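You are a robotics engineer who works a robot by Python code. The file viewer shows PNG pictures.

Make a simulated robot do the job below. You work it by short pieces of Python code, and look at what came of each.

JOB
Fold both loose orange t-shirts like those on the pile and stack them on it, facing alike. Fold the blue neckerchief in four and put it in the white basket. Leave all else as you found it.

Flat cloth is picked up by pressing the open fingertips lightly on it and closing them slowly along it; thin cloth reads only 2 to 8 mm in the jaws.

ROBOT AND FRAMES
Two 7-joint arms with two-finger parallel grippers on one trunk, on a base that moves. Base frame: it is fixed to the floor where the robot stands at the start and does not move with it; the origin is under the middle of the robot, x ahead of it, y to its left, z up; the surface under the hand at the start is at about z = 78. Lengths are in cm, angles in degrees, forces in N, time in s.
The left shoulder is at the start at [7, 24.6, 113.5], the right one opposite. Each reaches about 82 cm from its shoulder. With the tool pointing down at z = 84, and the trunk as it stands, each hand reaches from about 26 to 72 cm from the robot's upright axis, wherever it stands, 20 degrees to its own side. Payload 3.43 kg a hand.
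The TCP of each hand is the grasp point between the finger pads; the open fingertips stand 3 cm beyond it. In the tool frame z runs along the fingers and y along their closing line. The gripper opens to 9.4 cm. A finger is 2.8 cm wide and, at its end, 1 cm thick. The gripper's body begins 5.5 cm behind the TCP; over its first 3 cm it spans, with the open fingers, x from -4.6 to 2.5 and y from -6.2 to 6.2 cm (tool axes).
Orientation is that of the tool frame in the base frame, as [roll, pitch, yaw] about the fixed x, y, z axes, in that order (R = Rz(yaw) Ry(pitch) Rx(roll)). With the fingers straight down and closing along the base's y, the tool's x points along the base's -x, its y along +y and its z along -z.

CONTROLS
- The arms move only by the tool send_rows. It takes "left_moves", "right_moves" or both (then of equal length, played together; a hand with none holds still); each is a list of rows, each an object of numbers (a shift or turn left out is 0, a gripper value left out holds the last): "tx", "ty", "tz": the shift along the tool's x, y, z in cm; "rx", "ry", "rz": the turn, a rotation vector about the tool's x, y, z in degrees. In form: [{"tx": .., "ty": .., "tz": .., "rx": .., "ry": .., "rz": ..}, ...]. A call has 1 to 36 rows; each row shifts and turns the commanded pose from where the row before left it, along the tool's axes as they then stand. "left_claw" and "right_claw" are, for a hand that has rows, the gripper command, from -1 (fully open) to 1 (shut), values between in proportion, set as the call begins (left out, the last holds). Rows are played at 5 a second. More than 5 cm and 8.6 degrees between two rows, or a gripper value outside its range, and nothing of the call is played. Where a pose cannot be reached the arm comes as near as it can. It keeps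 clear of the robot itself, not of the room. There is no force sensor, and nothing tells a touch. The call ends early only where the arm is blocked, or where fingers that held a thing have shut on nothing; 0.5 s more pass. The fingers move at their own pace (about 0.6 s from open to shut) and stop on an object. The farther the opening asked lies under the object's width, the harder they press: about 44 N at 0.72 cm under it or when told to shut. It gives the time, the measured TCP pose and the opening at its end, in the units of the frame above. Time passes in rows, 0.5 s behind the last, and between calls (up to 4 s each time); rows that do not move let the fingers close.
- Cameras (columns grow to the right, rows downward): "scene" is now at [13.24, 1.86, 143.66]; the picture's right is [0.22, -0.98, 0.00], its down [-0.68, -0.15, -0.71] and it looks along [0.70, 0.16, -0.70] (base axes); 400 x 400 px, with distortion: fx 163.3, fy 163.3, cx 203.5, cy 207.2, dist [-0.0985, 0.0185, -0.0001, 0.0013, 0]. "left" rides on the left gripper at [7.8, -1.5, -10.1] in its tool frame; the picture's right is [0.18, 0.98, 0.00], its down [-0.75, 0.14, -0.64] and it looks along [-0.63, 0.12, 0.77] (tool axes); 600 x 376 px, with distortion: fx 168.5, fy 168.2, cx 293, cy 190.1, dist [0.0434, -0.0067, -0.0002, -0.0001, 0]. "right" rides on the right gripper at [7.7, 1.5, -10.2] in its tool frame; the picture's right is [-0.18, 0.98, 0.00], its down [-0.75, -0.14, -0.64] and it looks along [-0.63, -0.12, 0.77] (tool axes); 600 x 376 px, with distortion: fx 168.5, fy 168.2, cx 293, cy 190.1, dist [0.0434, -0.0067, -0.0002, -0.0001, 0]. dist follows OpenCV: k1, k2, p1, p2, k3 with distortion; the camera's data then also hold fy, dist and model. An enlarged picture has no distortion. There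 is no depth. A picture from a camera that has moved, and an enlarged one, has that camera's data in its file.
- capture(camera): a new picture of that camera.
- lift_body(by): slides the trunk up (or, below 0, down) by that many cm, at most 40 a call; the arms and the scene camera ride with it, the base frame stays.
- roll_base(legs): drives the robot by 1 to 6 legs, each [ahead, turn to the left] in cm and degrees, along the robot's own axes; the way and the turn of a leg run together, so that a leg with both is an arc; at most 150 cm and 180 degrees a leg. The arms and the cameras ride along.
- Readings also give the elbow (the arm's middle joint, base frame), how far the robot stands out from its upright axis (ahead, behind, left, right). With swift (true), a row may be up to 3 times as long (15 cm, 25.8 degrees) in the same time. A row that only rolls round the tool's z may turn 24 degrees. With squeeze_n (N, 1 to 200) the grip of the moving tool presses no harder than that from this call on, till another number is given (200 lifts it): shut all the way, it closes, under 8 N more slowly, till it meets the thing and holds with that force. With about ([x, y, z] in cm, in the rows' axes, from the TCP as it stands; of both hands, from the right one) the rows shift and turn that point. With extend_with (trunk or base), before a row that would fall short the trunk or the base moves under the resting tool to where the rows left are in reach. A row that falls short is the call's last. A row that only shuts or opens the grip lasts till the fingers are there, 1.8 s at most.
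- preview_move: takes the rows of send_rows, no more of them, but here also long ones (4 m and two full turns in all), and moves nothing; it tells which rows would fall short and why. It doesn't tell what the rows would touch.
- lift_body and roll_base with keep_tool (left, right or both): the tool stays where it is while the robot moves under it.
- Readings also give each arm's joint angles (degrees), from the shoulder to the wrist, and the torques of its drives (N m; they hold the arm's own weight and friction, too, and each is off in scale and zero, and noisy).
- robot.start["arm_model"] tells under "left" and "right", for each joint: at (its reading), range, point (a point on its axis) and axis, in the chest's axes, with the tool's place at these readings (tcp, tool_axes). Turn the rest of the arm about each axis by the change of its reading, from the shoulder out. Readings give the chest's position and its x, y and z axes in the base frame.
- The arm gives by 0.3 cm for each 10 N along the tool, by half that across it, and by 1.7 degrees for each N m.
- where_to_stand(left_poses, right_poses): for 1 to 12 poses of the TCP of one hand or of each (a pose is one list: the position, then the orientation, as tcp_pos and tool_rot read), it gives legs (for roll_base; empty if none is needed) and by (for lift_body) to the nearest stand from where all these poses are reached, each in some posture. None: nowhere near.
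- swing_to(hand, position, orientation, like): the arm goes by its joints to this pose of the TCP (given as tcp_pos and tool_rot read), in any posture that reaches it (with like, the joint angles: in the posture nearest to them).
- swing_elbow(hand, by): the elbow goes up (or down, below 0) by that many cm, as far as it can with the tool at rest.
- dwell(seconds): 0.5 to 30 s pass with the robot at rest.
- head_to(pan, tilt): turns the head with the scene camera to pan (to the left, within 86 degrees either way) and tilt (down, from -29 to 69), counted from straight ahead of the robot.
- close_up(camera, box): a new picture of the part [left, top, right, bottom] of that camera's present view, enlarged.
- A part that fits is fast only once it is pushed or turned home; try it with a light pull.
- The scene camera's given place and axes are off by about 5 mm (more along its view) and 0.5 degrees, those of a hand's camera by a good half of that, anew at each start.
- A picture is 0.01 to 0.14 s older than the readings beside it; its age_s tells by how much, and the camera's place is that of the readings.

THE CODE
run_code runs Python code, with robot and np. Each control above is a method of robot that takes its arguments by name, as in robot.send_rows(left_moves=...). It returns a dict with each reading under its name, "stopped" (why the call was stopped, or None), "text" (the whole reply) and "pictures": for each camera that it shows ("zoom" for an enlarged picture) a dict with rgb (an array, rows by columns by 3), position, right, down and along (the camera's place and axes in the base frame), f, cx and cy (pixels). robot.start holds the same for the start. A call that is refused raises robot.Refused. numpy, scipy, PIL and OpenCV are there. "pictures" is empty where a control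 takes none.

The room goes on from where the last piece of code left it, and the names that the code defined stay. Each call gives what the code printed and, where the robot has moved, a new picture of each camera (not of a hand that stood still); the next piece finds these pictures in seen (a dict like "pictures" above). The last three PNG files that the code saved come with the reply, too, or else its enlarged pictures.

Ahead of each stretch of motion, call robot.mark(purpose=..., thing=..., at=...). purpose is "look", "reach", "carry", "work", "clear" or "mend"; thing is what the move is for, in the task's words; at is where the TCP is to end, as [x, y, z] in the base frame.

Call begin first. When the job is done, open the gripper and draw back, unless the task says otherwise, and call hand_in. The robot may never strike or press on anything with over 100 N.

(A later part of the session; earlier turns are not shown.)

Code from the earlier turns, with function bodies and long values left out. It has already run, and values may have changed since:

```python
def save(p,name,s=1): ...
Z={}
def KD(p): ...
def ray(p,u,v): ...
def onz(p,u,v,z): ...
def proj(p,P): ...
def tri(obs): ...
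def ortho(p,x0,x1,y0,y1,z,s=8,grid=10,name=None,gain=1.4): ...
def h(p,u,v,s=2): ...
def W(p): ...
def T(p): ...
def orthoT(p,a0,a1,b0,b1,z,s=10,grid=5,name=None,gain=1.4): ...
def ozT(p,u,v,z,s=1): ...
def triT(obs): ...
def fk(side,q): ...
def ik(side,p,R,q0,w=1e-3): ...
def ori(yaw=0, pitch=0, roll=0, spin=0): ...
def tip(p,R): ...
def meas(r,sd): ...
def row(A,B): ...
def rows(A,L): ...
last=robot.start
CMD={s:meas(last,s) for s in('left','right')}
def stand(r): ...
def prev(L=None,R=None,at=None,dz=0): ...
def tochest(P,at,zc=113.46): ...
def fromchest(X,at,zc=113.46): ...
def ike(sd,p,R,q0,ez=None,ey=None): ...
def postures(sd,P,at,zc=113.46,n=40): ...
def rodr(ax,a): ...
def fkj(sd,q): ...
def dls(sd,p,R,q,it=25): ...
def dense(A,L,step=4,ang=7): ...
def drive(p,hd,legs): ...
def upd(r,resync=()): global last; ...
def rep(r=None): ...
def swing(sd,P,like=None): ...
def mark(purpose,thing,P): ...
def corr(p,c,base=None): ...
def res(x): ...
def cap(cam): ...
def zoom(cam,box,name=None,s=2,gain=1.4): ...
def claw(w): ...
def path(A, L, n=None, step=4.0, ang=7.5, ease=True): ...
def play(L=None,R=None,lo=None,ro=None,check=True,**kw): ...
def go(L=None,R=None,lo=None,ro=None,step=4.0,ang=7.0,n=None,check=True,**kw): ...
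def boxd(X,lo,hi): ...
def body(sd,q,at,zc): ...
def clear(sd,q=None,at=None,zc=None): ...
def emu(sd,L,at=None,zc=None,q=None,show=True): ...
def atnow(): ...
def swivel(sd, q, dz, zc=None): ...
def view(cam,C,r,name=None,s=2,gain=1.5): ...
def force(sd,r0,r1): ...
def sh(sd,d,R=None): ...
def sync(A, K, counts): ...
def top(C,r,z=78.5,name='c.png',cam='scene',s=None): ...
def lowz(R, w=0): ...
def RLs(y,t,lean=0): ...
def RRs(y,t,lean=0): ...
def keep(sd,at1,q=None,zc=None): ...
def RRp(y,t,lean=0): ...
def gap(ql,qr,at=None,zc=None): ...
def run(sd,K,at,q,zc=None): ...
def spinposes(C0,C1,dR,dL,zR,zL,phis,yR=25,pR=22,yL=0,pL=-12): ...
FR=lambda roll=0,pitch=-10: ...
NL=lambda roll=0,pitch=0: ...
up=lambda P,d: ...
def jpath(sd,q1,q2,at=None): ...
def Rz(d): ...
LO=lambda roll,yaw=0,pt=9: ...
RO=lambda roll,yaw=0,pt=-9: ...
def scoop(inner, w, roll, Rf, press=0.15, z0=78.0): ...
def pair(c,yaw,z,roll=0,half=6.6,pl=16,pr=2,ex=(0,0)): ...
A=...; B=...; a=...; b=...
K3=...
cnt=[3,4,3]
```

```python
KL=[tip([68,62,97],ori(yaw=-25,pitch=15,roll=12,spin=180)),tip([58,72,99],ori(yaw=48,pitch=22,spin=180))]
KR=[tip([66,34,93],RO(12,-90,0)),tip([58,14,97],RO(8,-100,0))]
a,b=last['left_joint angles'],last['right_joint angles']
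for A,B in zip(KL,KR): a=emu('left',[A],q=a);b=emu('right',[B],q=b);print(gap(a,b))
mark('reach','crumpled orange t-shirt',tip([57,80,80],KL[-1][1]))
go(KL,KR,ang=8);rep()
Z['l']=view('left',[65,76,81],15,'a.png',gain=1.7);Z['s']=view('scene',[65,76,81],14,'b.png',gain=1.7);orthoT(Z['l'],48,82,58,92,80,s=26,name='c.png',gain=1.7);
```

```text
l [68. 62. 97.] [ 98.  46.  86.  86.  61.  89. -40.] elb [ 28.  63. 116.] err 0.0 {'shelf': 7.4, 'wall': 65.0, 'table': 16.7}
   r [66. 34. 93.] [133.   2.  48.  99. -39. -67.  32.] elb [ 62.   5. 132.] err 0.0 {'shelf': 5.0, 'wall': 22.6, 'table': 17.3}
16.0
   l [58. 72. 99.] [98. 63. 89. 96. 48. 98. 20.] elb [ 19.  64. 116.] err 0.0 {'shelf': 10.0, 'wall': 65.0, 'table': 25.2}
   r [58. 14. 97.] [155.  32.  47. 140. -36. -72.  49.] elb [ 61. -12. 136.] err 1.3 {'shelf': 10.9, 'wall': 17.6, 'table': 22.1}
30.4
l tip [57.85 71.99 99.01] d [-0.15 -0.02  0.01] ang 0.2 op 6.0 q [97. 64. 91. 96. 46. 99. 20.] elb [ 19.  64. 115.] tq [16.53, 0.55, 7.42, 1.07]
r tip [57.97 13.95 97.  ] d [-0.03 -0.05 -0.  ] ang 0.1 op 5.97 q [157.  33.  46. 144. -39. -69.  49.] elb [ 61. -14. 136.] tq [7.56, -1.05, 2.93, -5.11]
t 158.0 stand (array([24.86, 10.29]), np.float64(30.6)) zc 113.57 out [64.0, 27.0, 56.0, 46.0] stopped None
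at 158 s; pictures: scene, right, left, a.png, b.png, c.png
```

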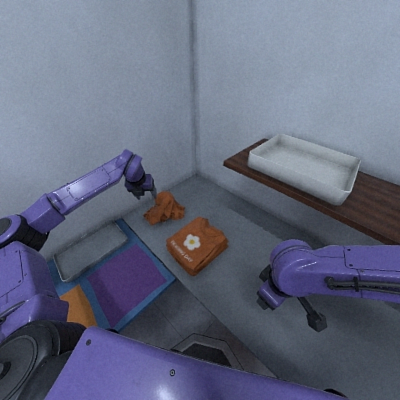

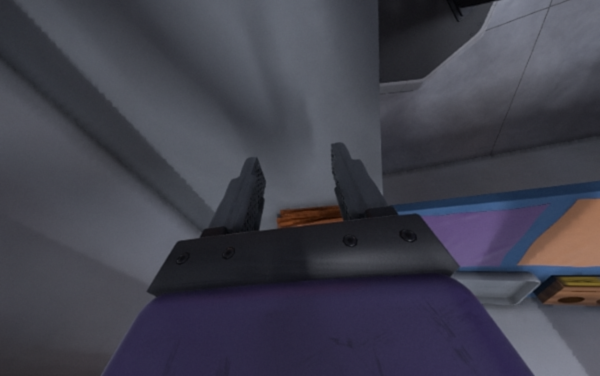

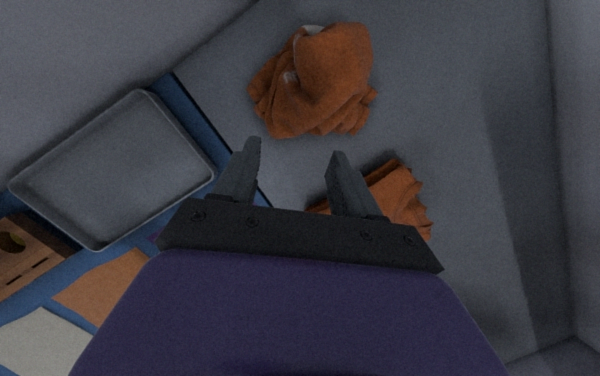

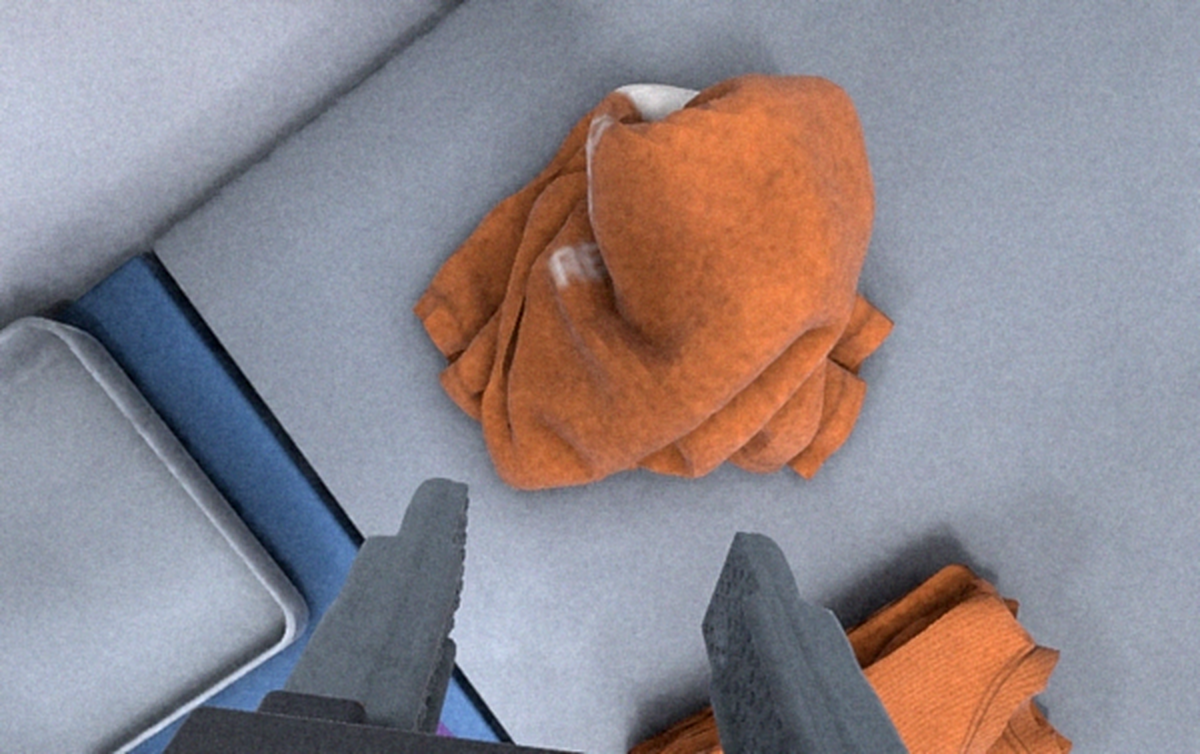

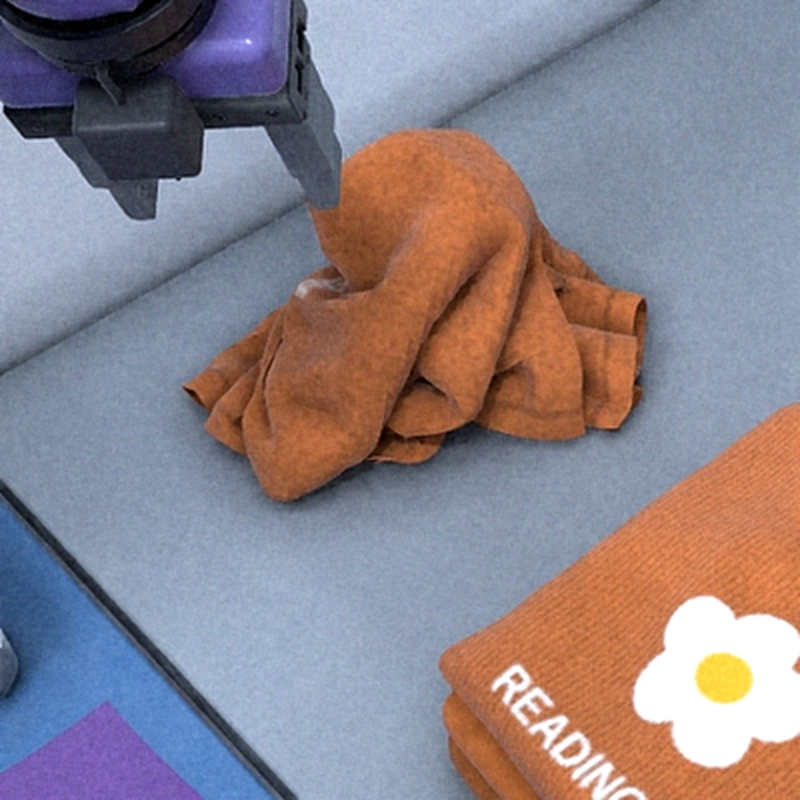

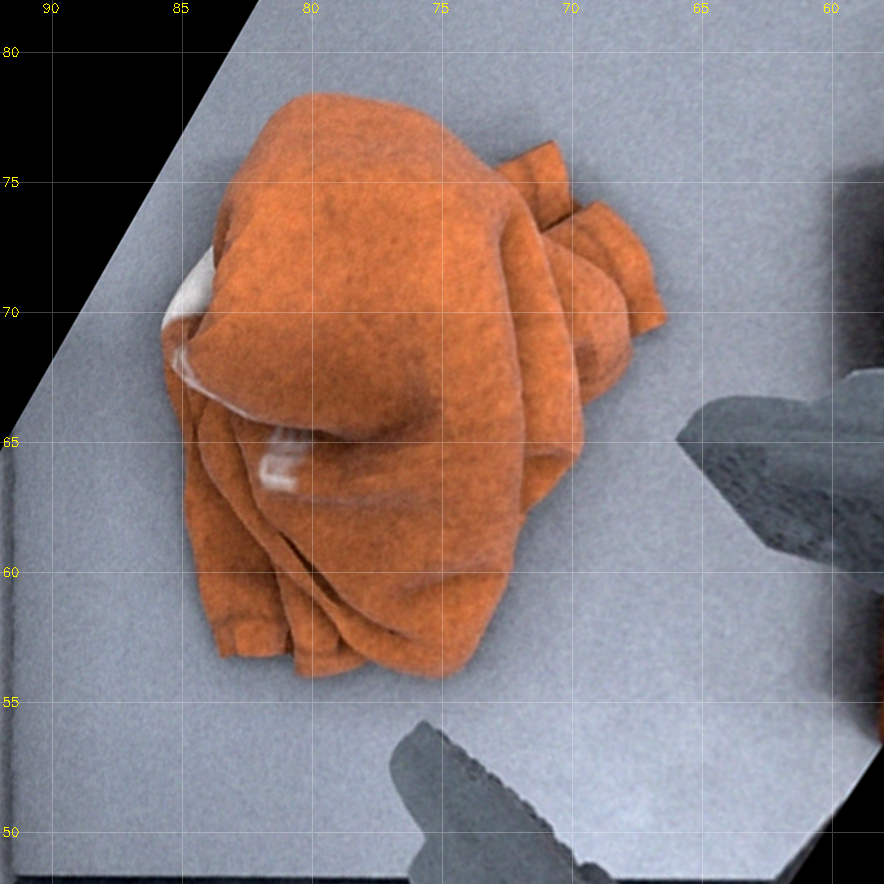

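```python
print('cuff',triT([h(Z['l'],415,310),h(Z['s'],183,386)]),triT([h(Z['l'],441,378),h(Z['s'],205,428)]))
print('RE',triT([h(Z['l'],556,262),h(Z['s'],302,290)]),'hem',triT([h(Z['l'],893,323),h(Z['s'],643,295)]),triT([h(Z['l'],808,478),h(Z['s'],618,428)]))
Z['l2']=view('left',[59,81,80],5.5,'a.png',gain=1.8);Z['s2']=view('scene',[59,81,80],6,'b.png',gain=1.8)
```

```text
cuff (array([56.72, 83.68, 79.3 ]), [0.09, 0.09]) (array([56.  , 80.66, 79.03]), [0.09, 0.09])
RE (array([62.97, 80.94, 83.45]), [0.05, 0.05]) hem (array([76.39, 70.84, 80.29]), [0.04, 0.04]) (array([70.19, 66.1 , 78.55]), [0.03, 0.03])
at 158 s; pictures: a.png, b.png
```

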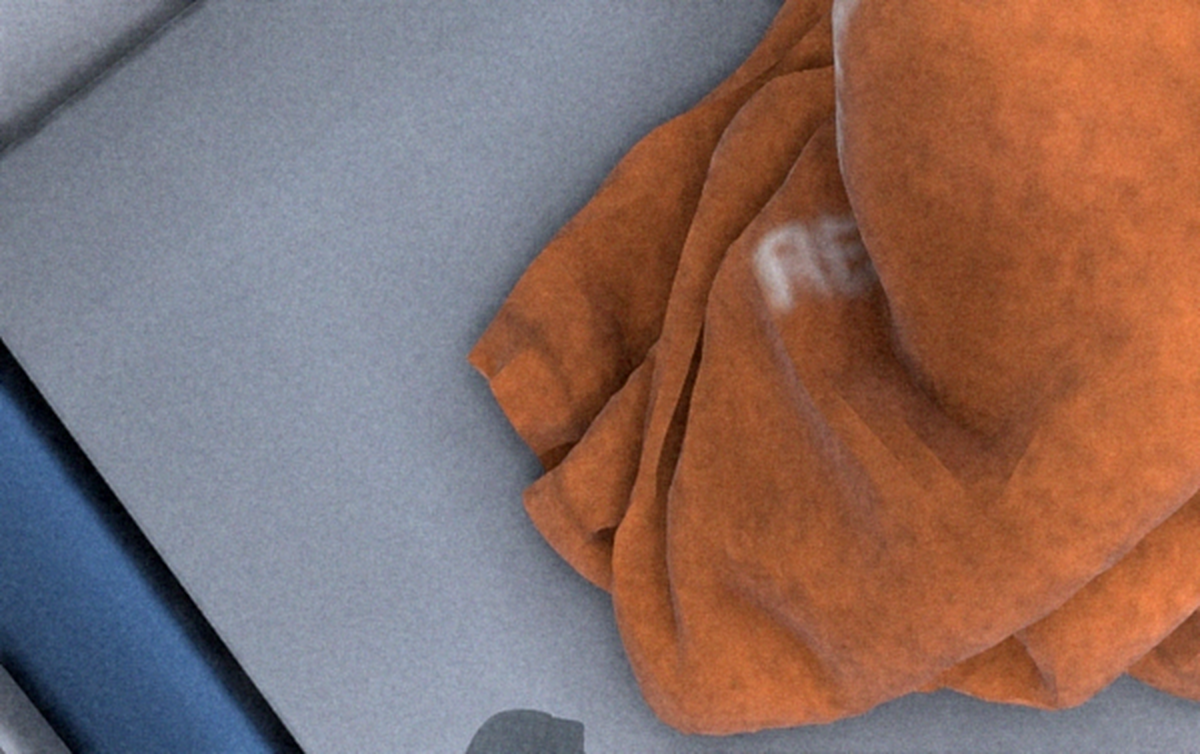

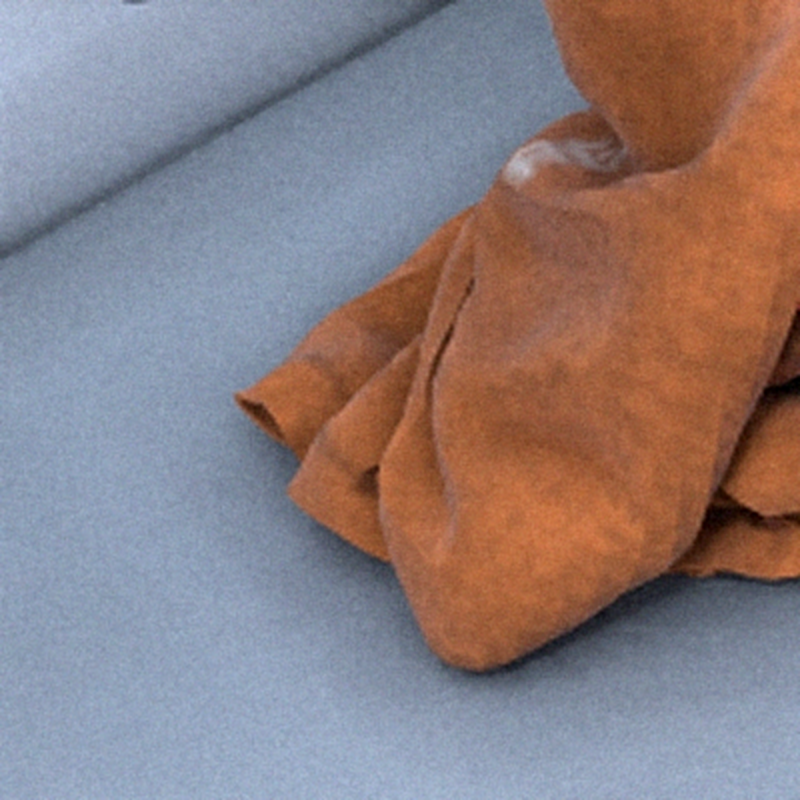

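```python
Rg=ori(yaw=8,pitch=22,spin=180);g=[58.3,82.8]
KL=[tip([56.5,81,87],Rg),tip([*g,81.5],Rg)]
emu('left',KL+[tip([*g,78.6],Rg)])
go(KL,None,lo=4.4);rep()
Z['l']=view('left',[*g,79],6,'a.png',gain=1.8)
```

```text
l [56. 81. 87.] [ 82.  64.  92.  71.  74.  73. -37.] elb [ 19.  64. 111.] err 0.0 {'shelf': 25.2, 'wall': 65.0, 'table': 15.5}
   l [58. 83. 82.] [ 76.  55.  92.  57.  79.  67. -42.] elb [ 23.  63. 109.] err 0.0 {'shelf': 37.4, 'wall': 65.0, 'table': 10.0}
   l [58. 83. 79.] [ 73.  53.  93.  54.  81.  64. -43.] elb [ 24.  63. 108.] err 0.0 {'shelf': 40.2, 'wall': 65.0, 'table': 7.1}
l tip [58.08 82.73 81.44] d [-0.22 -0.07 -0.06] ang 0.2 op 4.41 q [ 77.  56.  90.  58.  81.  66. -42.] elb [ 23.  63. 109.] tq [18.91, 2.77, 6.14, 0.76]
r tip [57.96 13.93 96.99] d [-0.04 -0.06 -0.01] ang 0.3 op 5.97 q [157.  33.  46. 144. -39. -69.  49.] elb [ 61. -14. 136.] tq [7.43, -1.23, 3.19, -5.43]
t 160.3 stand (array([24.86, 10.29]), np.float64(30.6)) zc 113.57 out [70.0, 27.0, 54.0, 46.0] stopped None
at 160 s; pictures: scene, left, a.png
```

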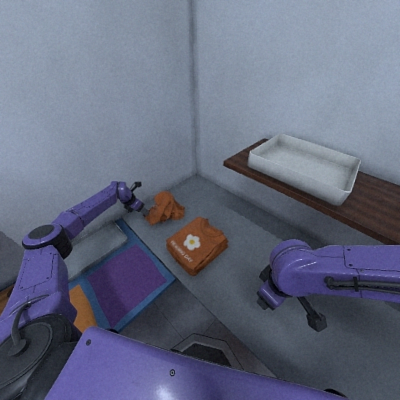

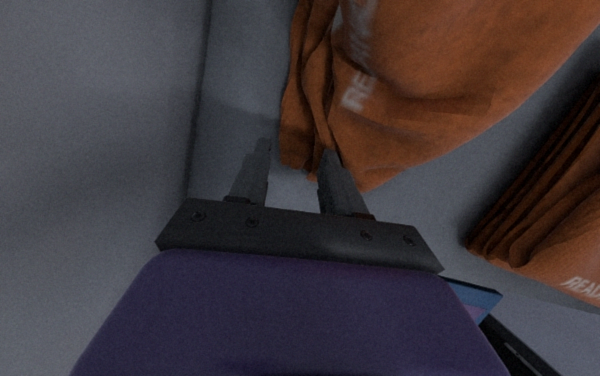

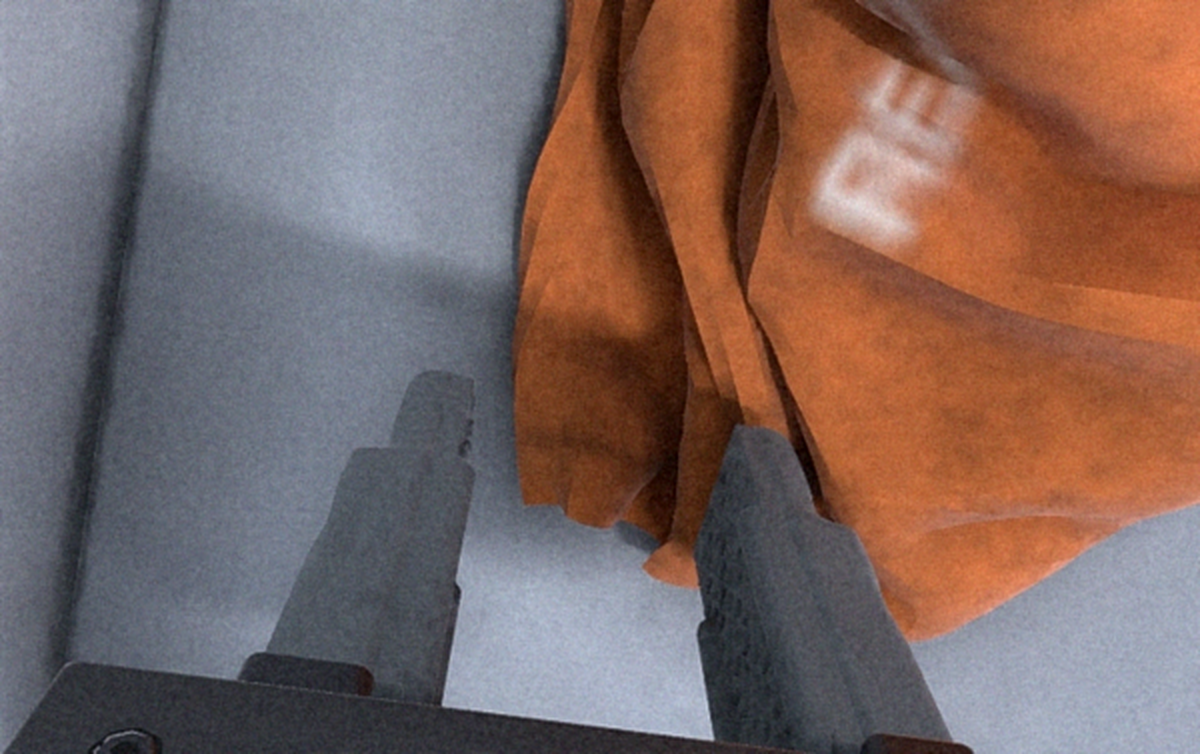

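```python
g=[58.3,83.4]
go([tip([*g,80.3],Rg),tip([*g,78.6],Rg)],None,n=3);rep()
mark('work','crumpled orange t-shirt',CMD['left'])
go([sh('left',[.1,-.7,0])],None,lo=0,n=5,squeeze_n=30);rep()
Z['l']=view('left',[*g,79],7,'a.png',gain=1.8);view('scene',[65,72,81],20,'b.png',gain=1.7);
```

```text
l tip [58.11 83.33 78.82] d [-0.19 -0.07  0.22] ang 0.3 op 4.41 q [ 74.  53.  90.  52.  83.  64. -45.] elb [ 24.  63. 108.] tq [16.91, 2.6, 4.58, 0.92]
r tip [57.94 13.87 97.  ] d [-0.05 -0.12 -0.  ] ang 0.2 op 5.97 q [157.  33.  46. 144. -39. -69.  49.] elb [ 61. -14. 136.] tq [7.56, -1.02, 3.13, -5.09]
t 161.3 stand (array([24.86, 10.29]), np.float64(30.6)) zc 113.57 out [70.0, 27.0, 55.0, 46.0] stopped None
l tip [58.26 82.62 78.83] d [-0.16 -0.09  0.22] ang 0.4 op 0.25 q [ 74.  54.  90.  55.  83.  63. -43.] elb [ 24.  63. 108.] tq [16.38, 3.14, 4.97, 1.46]
r tip [57.95 13.87 96.99] d [-0.04 -0.12 -0.01] ang 0.2 op 5.97 q [157.  33.  46. 144. -39. -69.  49.] elb [ 61. -14. 136.] tq [8.02, -0.44, 3.29, -5.35]
t 162.9 stand (array([24.86, 10.29]), np.float64(30.6)) zc 113.57 out [70.0, 27.0, 54.0, 46.0] stopped None
at 163 s; pictures: scene, left, a.png, b.png
```

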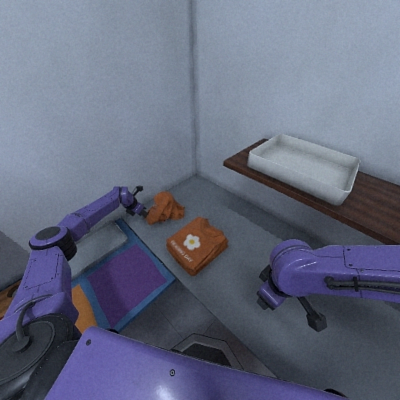

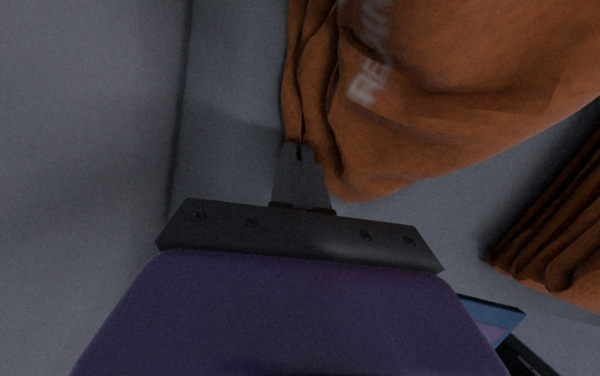

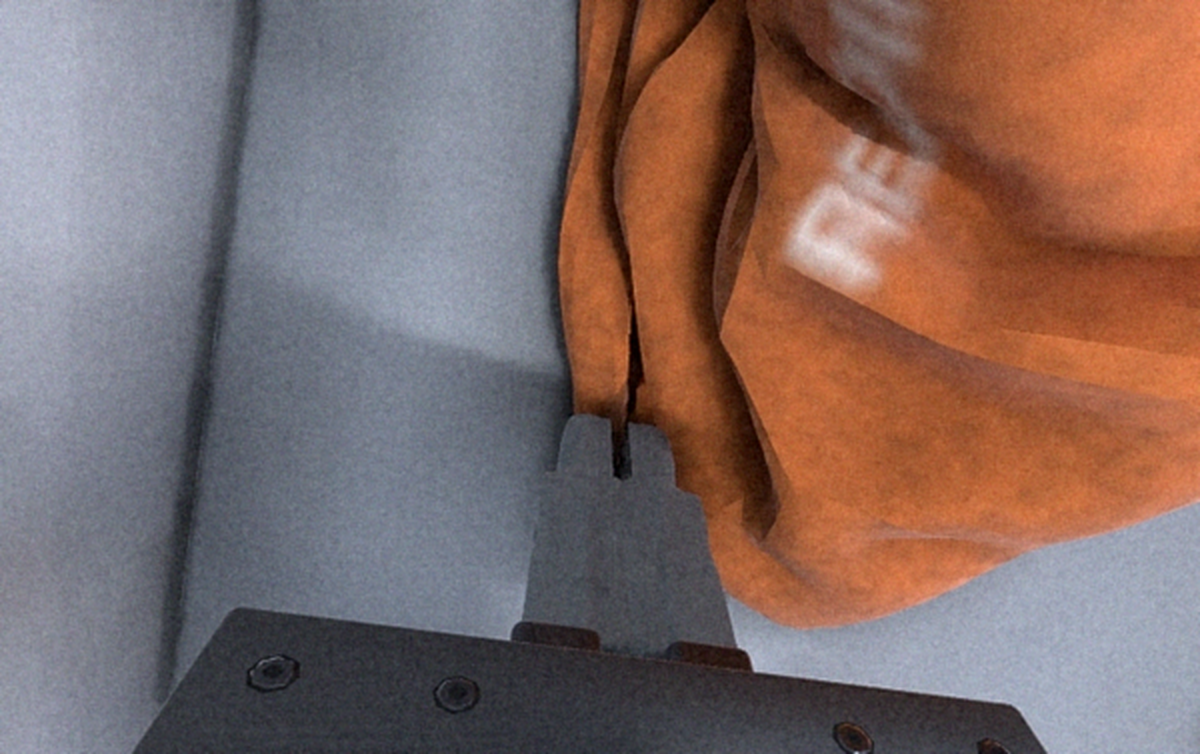

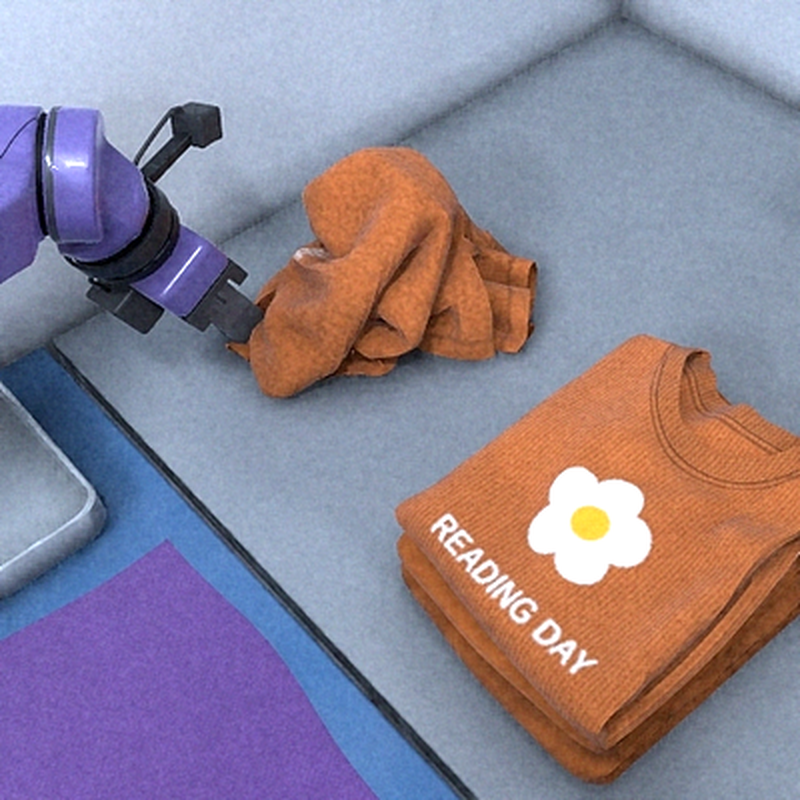

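```python
KL=[tip([59,82,86],ori(yaw=10,pitch=26,spin=180)),tip([61,79,100],ori(yaw=18,pitch=40,spin=180))]
emu('left',KL)
mark('carry','crumpled orange t-shirt',tip([58,15,142],ori(pitch=80,spin=180)))
go(KL,None,step=3);rep()
view('scene',[64,76,90],22,'b.png',gain=1.7);
```

```text
l [59. 82. 86.] [ 81.  60.  91.  66.  78.  66. -35.] elb [ 21.  64. 111.] err 0.0 {'shelf': 37.2, 'wall': 65.0, 'table': 8.9}
   l [ 61.  79. 100.] [ 90.  70.  95.  87.  69.  65. -12.] elb [ 16.  64. 114.] err 0.0 {'shelf': 30.7, 'wall': 65.0, 'table': 15.6}
l tip [ 60.83  78.97 100.02] d [-0.16 -0.03  0.02] ang 0.2 op 0.27 q [ 90.  70.  96.  87.  68.  65. -13.] elb [ 16.  64. 114.] tq [17.0, 0.27, 8.4, 0.53]
r tip [57.96 13.9  96.99] d [-0.03 -0.09 -0.01] ang 0.3 op 5.97 q [157.  33.  46. 144. -39. -69.  49.] elb [ 61. -14. 136.] tq [8.14, -0.42, 3.29, -5.02]
t 165.1 stand (array([24.86, 10.29]), np.float64(30.6)) zc 113.57 out [67.0, 27.0, 57.0, 46.0] stopped None
at 166 s; pictures: scene, left, b.png
```

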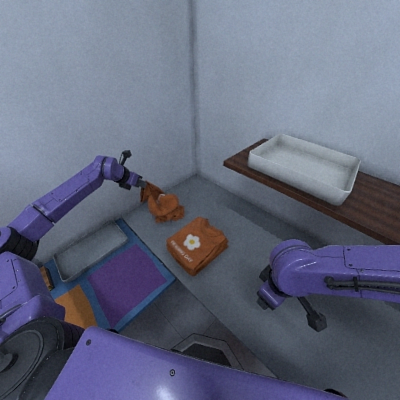

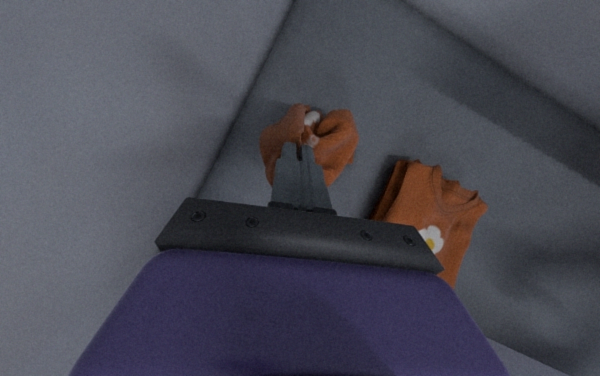

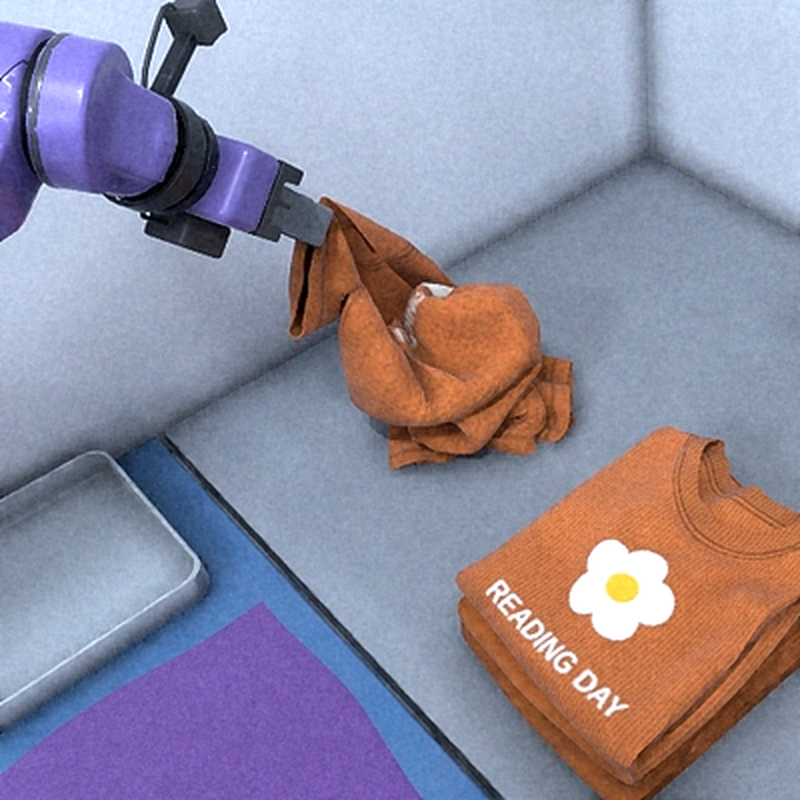

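```python
KL=[tip([62,76,120],ori(yaw=28,pitch=55,spin=180)),tip([60,72,149],ori(yaw=32,pitch=78,spin=180))]
emu('left',KL)
go(KL,None,step=3.3);rep()
Z['s']=view('scene',[60,72,116],34,'b.png',s=2.5,gain=1.6);
```

```text
l [ 62.  76. 120.] [105.  68. 102.  95.  53.  78.   4.] elb [ 16.  64. 118.] err 0.0 {'shelf': 27.5, 'wall': 65.0, 'table': 28.2}
   l [ 60.  72. 149.] [128.  51. 109.  76.  43.  86.   0.] elb [ 21.  61. 127.] err 0.0 {'shelf': 28.0, 'wall': 65.0, 'table': 29.6}
l tip [ 59.95  72.   149.02] d [-0.05 -0.01  0.03] ang 0.3 op 0.27 q [128.  51. 109.  76.  43.  86.   0.] elb [ 21.  60. 127.] tq [15.24, -3.08, 4.94, 0.96]
r tip [57.99 13.92 96.98] d [-0.01 -0.07 -0.02] ang 0.3 op 5.97 q [157.  33.  46. 144. -39. -69.  49.] elb [ 61. -14. 136.] tq [8.04, -0.32, 3.21, -5.13]
t 169.5 stand (array([24.86, 10.29]), np.float64(30.6)) zc 113.63 out [62.0, 27.0, 52.0, 46.0] stopped None
at 170 s; pictures: scene, left, b.png
```

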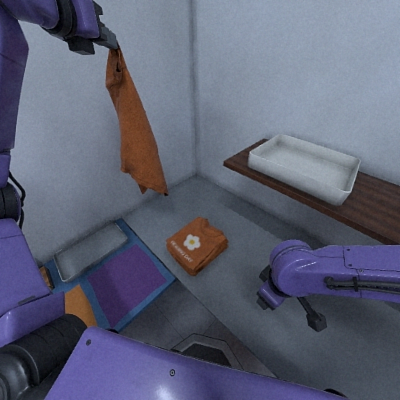

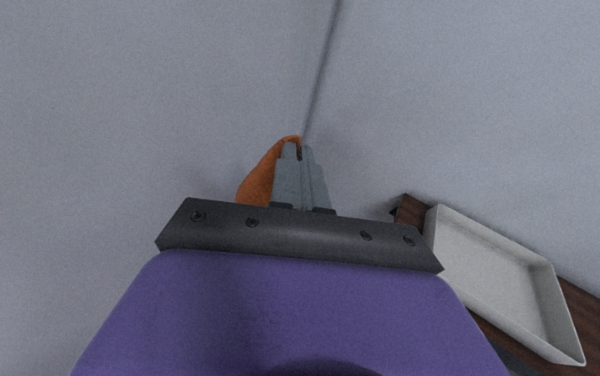

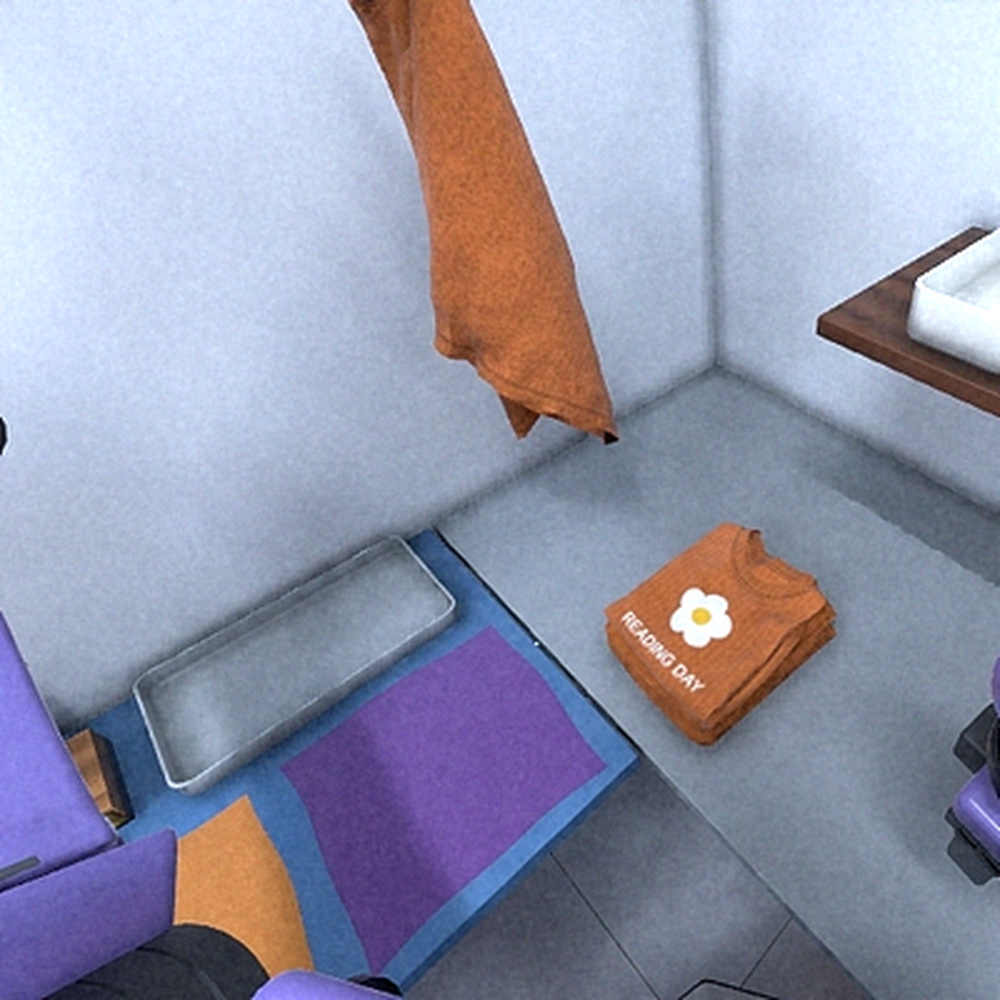

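```python
rep()
p=cap('scene'); 
from PIL import Image
Image.fromarray(p['rgb']).resize((1000,1000),Image.LANCZOS).save('s.png')
pl=cap('left'); Image.fromarray(pl['rgb']).resize((1200,752),Image.LANCZOS).save('l.png')
pr=cap('right'); Image.fromarray(pr['rgb']).resize((1200,752),Image.LANCZOS).save('r.png')
```

```text
<lambda> (P, d)
l tip [ 59.95  72.   149.02] d [-0.05 -0.01  0.03] ang 0.3 op 0.27 q [128.  51. 109.  76.  43.  86.   0.] elb [ 21.  60. 127.] tq [15.24, -3.08, 4.94, 0.96]
r tip [57.99 13.92 96.98] d [-0.01 -0.07 -0.02] ang 0.3 op 5.97 q [157.  33.  46. 144. -39. -69.  49.] elb [ 61. -14. 136.] tq [8.04, -0.32, 3.21, -5.13]
t 169.5 stand (array([24.86, 10.29]), np.float64(30.6)) zc 113.63 out [62.0, 27.0, 52.0, 46.0] stopped None
at 172 s; pictures: s.png, l.png, r.png
```

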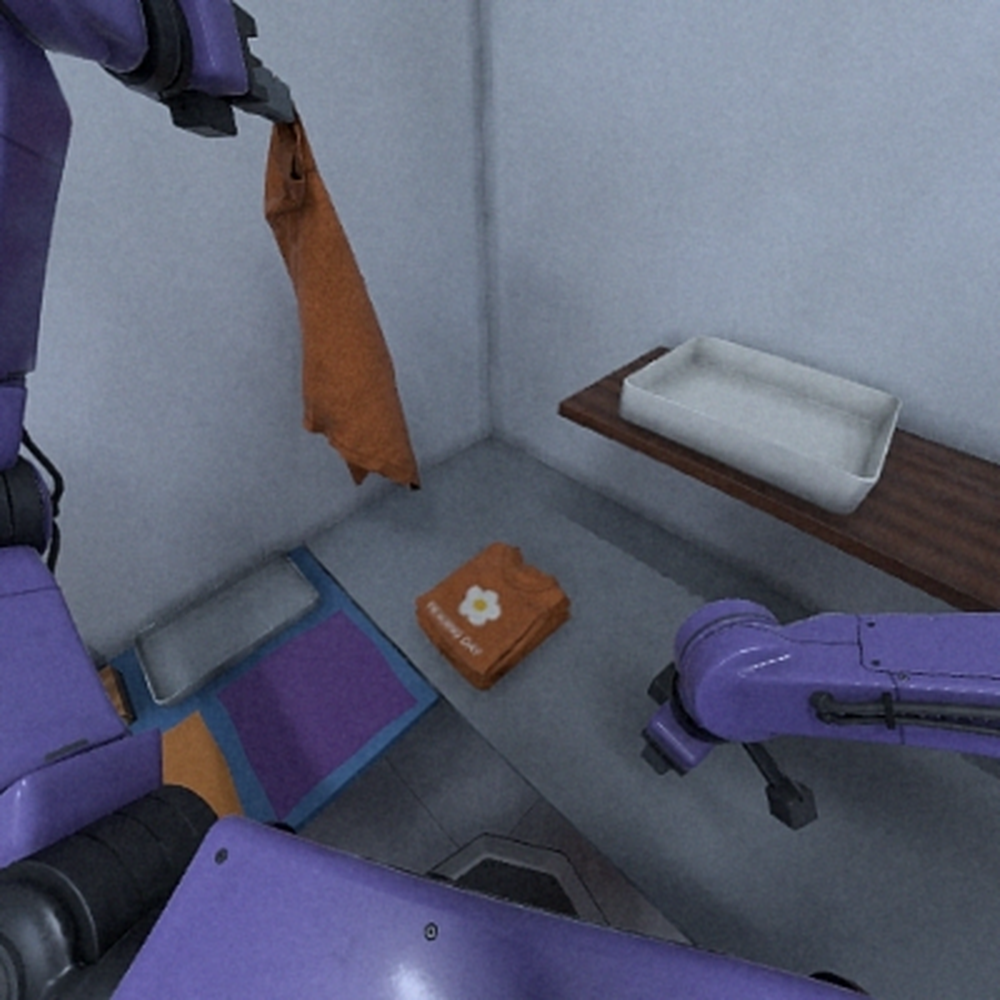

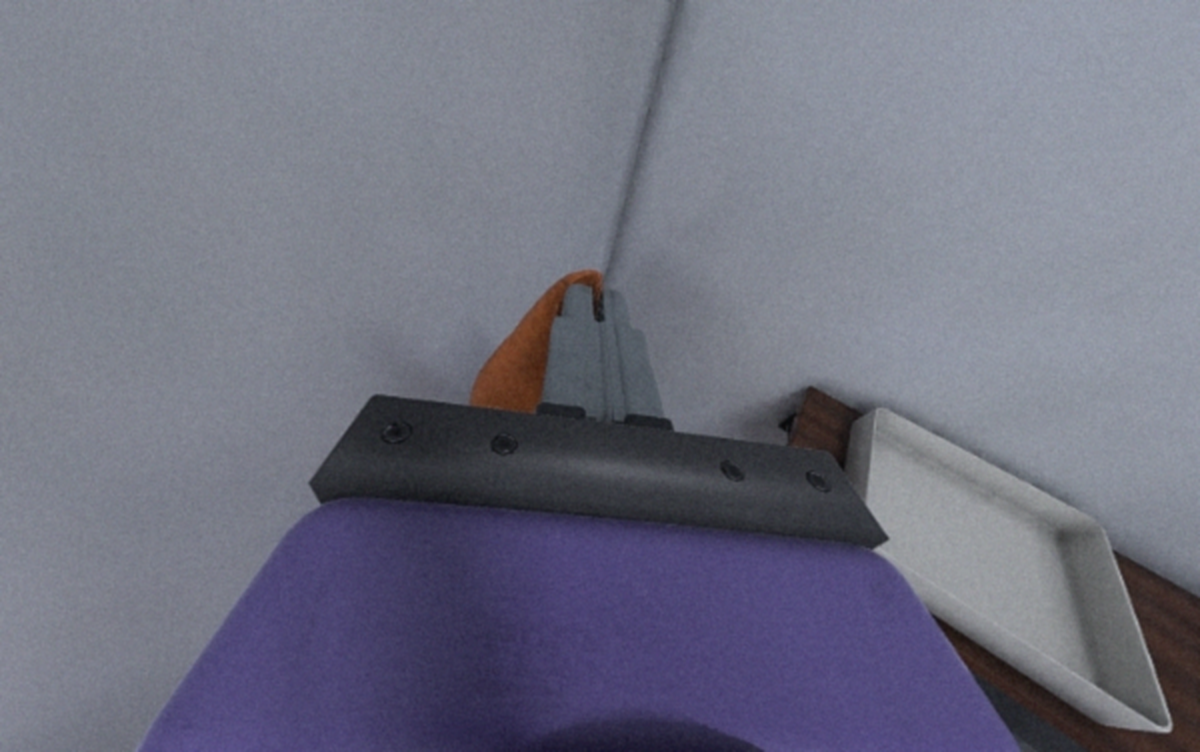

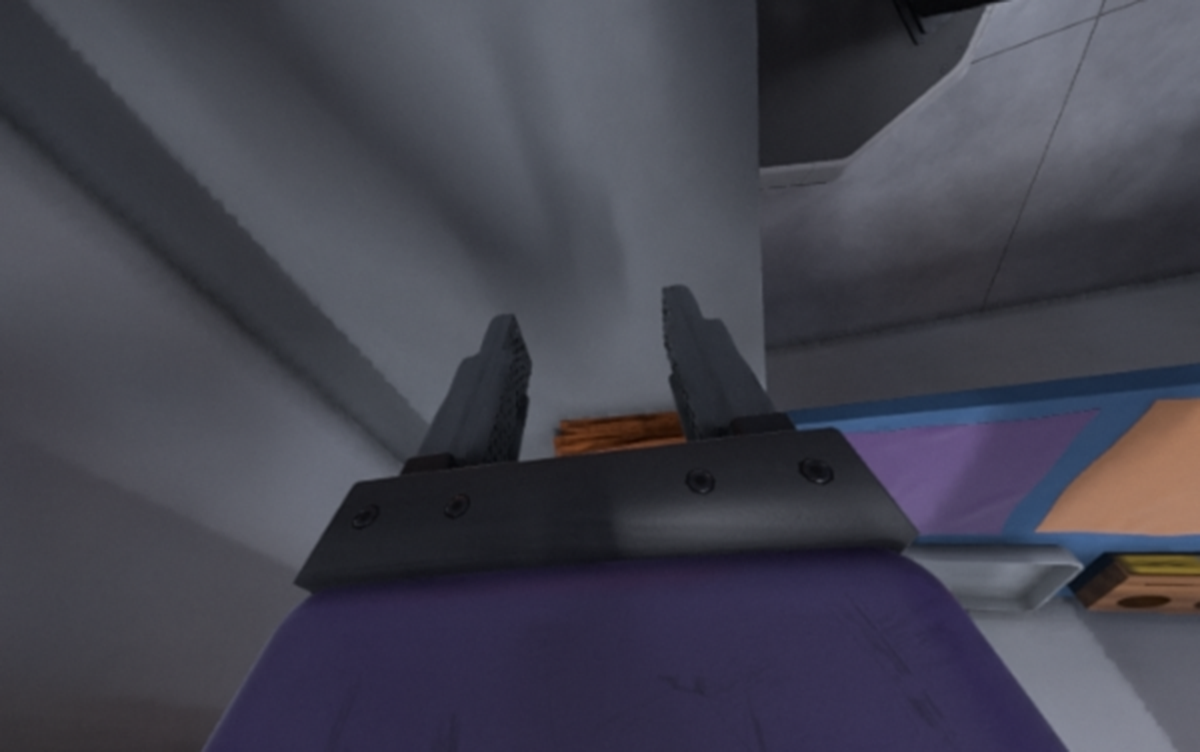

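```python
Z['a']=zoom('scene',[80,30,190,140],'a.png',s=2,gain=1.7)
Z['b']=zoom('scene',[95,115,195,215],'b.png',s=2,gain=1.7)
print(Z['a'].keys() if isinstance(Z['a'],dict) else type(Z['a']))
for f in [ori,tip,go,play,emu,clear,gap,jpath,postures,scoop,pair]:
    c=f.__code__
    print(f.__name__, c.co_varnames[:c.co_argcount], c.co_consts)
```

```text
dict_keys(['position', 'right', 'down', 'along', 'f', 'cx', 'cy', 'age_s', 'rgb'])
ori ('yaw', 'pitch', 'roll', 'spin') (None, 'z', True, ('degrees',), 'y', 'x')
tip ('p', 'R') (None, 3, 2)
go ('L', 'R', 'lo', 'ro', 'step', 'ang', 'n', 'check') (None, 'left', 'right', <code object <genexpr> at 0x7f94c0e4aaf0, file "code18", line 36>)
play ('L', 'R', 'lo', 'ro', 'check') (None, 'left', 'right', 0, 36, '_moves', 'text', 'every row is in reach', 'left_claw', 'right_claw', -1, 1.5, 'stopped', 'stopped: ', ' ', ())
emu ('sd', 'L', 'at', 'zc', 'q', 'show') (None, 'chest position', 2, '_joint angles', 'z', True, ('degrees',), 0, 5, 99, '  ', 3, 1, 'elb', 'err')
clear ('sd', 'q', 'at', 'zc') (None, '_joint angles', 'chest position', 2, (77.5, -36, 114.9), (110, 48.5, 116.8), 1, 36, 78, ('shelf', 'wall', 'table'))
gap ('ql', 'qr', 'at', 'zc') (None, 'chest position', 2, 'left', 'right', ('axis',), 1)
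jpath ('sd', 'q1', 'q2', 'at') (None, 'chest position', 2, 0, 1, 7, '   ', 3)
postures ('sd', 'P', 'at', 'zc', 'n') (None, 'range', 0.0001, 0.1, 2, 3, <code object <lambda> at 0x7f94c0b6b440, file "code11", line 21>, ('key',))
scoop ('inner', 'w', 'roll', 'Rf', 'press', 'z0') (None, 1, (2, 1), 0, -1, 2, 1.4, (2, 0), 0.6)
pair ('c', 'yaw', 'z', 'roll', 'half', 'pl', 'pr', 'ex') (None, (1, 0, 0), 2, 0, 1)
at 172 s; pictures: a.png, b.png
```

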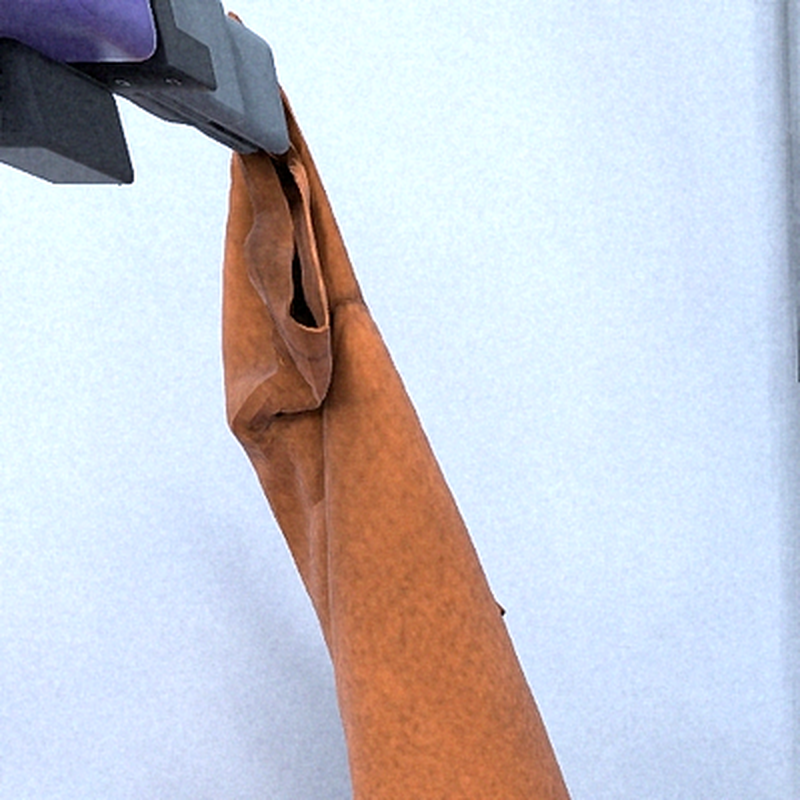

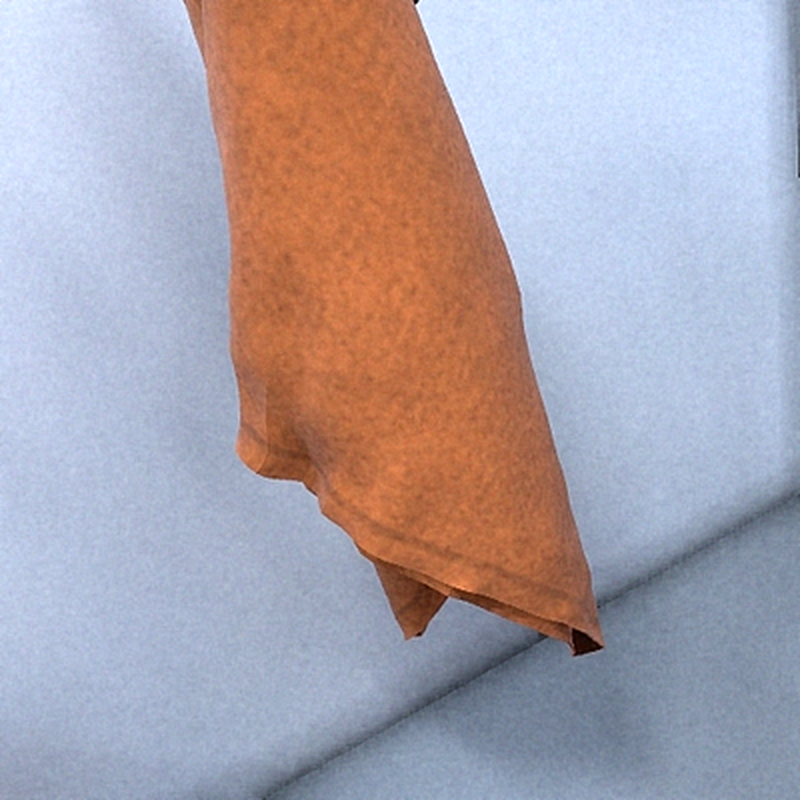

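```python
am=robot.start['arm_model']
for sd in ['left','right']:
    print(sd,[ (j['range']) for j in (am[sd]['joints'] if isinstance(am[sd],dict) and 'joints' in am[sd] else am[sd])] )
print(atnow())
at1=(np.array([2.,9.]),0.)
try:
    at1=type(atnow())(at1) if not isinstance(atnow(),tuple) else at1
except Exception as e: print(e)
for z in [112,120]:
  for pitch in [0,25]:
    for ty in [0,60,120,180,240,300]:
        # approach direction: tool leaning from left-back; spin about its own axis
        P=tip([42,9,z],ori(-50,pitch,0,ty))
        ps=postures('left',P,at1,n=12)
        print(z,pitch,ty,'camdir',np.round(P[1][:,0],2),len(ps),ps[:1])
```

```text
Traceback (most recent call last):
  File "code80", line 3, in <module>
    print(sd,[ (j['range']) for j in (am[sd]['joints'] if isinstance(am[sd],dict) and 'joints' in am[sd] else am[sd])] )
                ~^^^^^^^^^
TypeError: string indices must be integers, not 'str'
at 172 s; pictures: none, as the robot has not moved
```

```python
print(am['left'].keys())
for sd in ['left','right']:
    print(sd,[(k,v['range']) for k,v in am[sd].items() if isinstance(v,dict) and 'range' in v])
print(am['left'] if len(str(am['left']))<2500 else '')
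print(atnow())
print(postures('left',CMD['left'],atnow(),n=12))
```

```text
dict_keys(['at', 'range', 'point', 'axis', 'slides', 'tcp', 'tool_axes'])
left []
right []
{'at': [156.17, -4.92, -19.77, 43.8, 129.95, 151.9, 105.71], 'range': [[-66.0, 170.0], [-23.0, 147.0], [-147.0, 147.0], [2.0, 144.0], [-164.0, 164.0], [-164.0, 164.0], [-172.0, 172.0]], 'point': [[6.98, 17.71, 0.01], [6.98, 24.63, 0.01], [10.48, 23.88, 7.92], [21.22, 23.14, 25.35], [29.75, 24.08, 32.4], [50.1, 27.98, 41.8], [50.11, 27.98, 36.3]], 'axis': [[0.0, -1.0, 0.0], [-0.9148, 0.0, 0.4039], [-0.4024, 0.0858, -0.9114], [-0.2768, 0.9376, 0.2104], [-0.8944, -0.1713, -0.4132], [-0.8345, 0.2347, 0.4985], [-0.0021, -0.0003, 1.0]], 'slides': [False, False, False, False, False, False, False], 'tcp': [50.14, 27.98, 22.8], 'tool_axes': [[-1.0, 0.0005, -0.0021], [0.0005, 1.0, 0.0003], [0.0021, 0.0003, -1.0]]}
[np.float64(24.855096173523552), np.float64(10.28648599886739), np.float64(30.6)]
[(array([ 111.74,   43.32,  136.14,   75.61,  -97.52,  -98.65, -130.58]), array([ 26.27,  61.07, 123.77]), np.float64(10.864309855409005)), (array([ 119.16,   47.63,  123.  ,   75.62,  -92.37,  -92.18, -129.99]), array([ 23.67,  61.1 , 125.28]), np.float64(23.997926556728657)), (array([ -48.74,  128.96,  -76.2 ,   75.61,  -85.9 ,  -83.43, -130.12]), array([ 20.6 ,  60.45, 127.48]), np.float64(17.256935854912008)), (array([ 170.  ,   42.61,   42.09,   75.64,  -60.74,  -54.19, -138.57]), array([ 14.35,  53.76, 135.4 ]), np.float64(1.2661303117056377e-07)), (array([163.49, -23.  , -53.89,  75.62,  99.05, -59.94, 145.11]), array([ 31.16,  32.04, 139.42]), np.float64(8.08183289784381e-05)), (array([170.  , -17.49, -42.07,  75.63,  84.73, -51.57, 144.77]), array([ 27.88,  32.77, 140.87]), np.float64(9.385635735270625e-08)), (array([-52.59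, 129.7 , -70.26,  75.61,  42.11,  86.06,  -0.04]), array([ 21.47,  60.72, 126.81]), np.float64(13.409856118796263)), (array([ 117.35,  -23.  , -126.06,   75.6 ,  -77.51,  104.14,  -70.97]), array([ 43.37,  39.26, 127.69]), np.float64(2.4868995751603507e-14)), (array([-37.72, 128.31, -92.83,  75.6 ,  56.67,  76.17,   6.24]), array([ 18.46,  59.39, 129.41]), np.float64(18.690799735313334)), (array([161.81,  47.56,  56.74,  75.63,  77.64,  62.05,  11.79]), array([ 15.37,  56.17, 133.26]), np.float64(8.1862404766579)), (array([ -12.29,  135.75, -133.62,   75.6 ,   86.47,   56.57,   12.64]), array([ 14.6 ,  54.53, 134.76]), np.float64(11.248002403203259))]
at 172 s; pictures: none, as the robot has not moved
```

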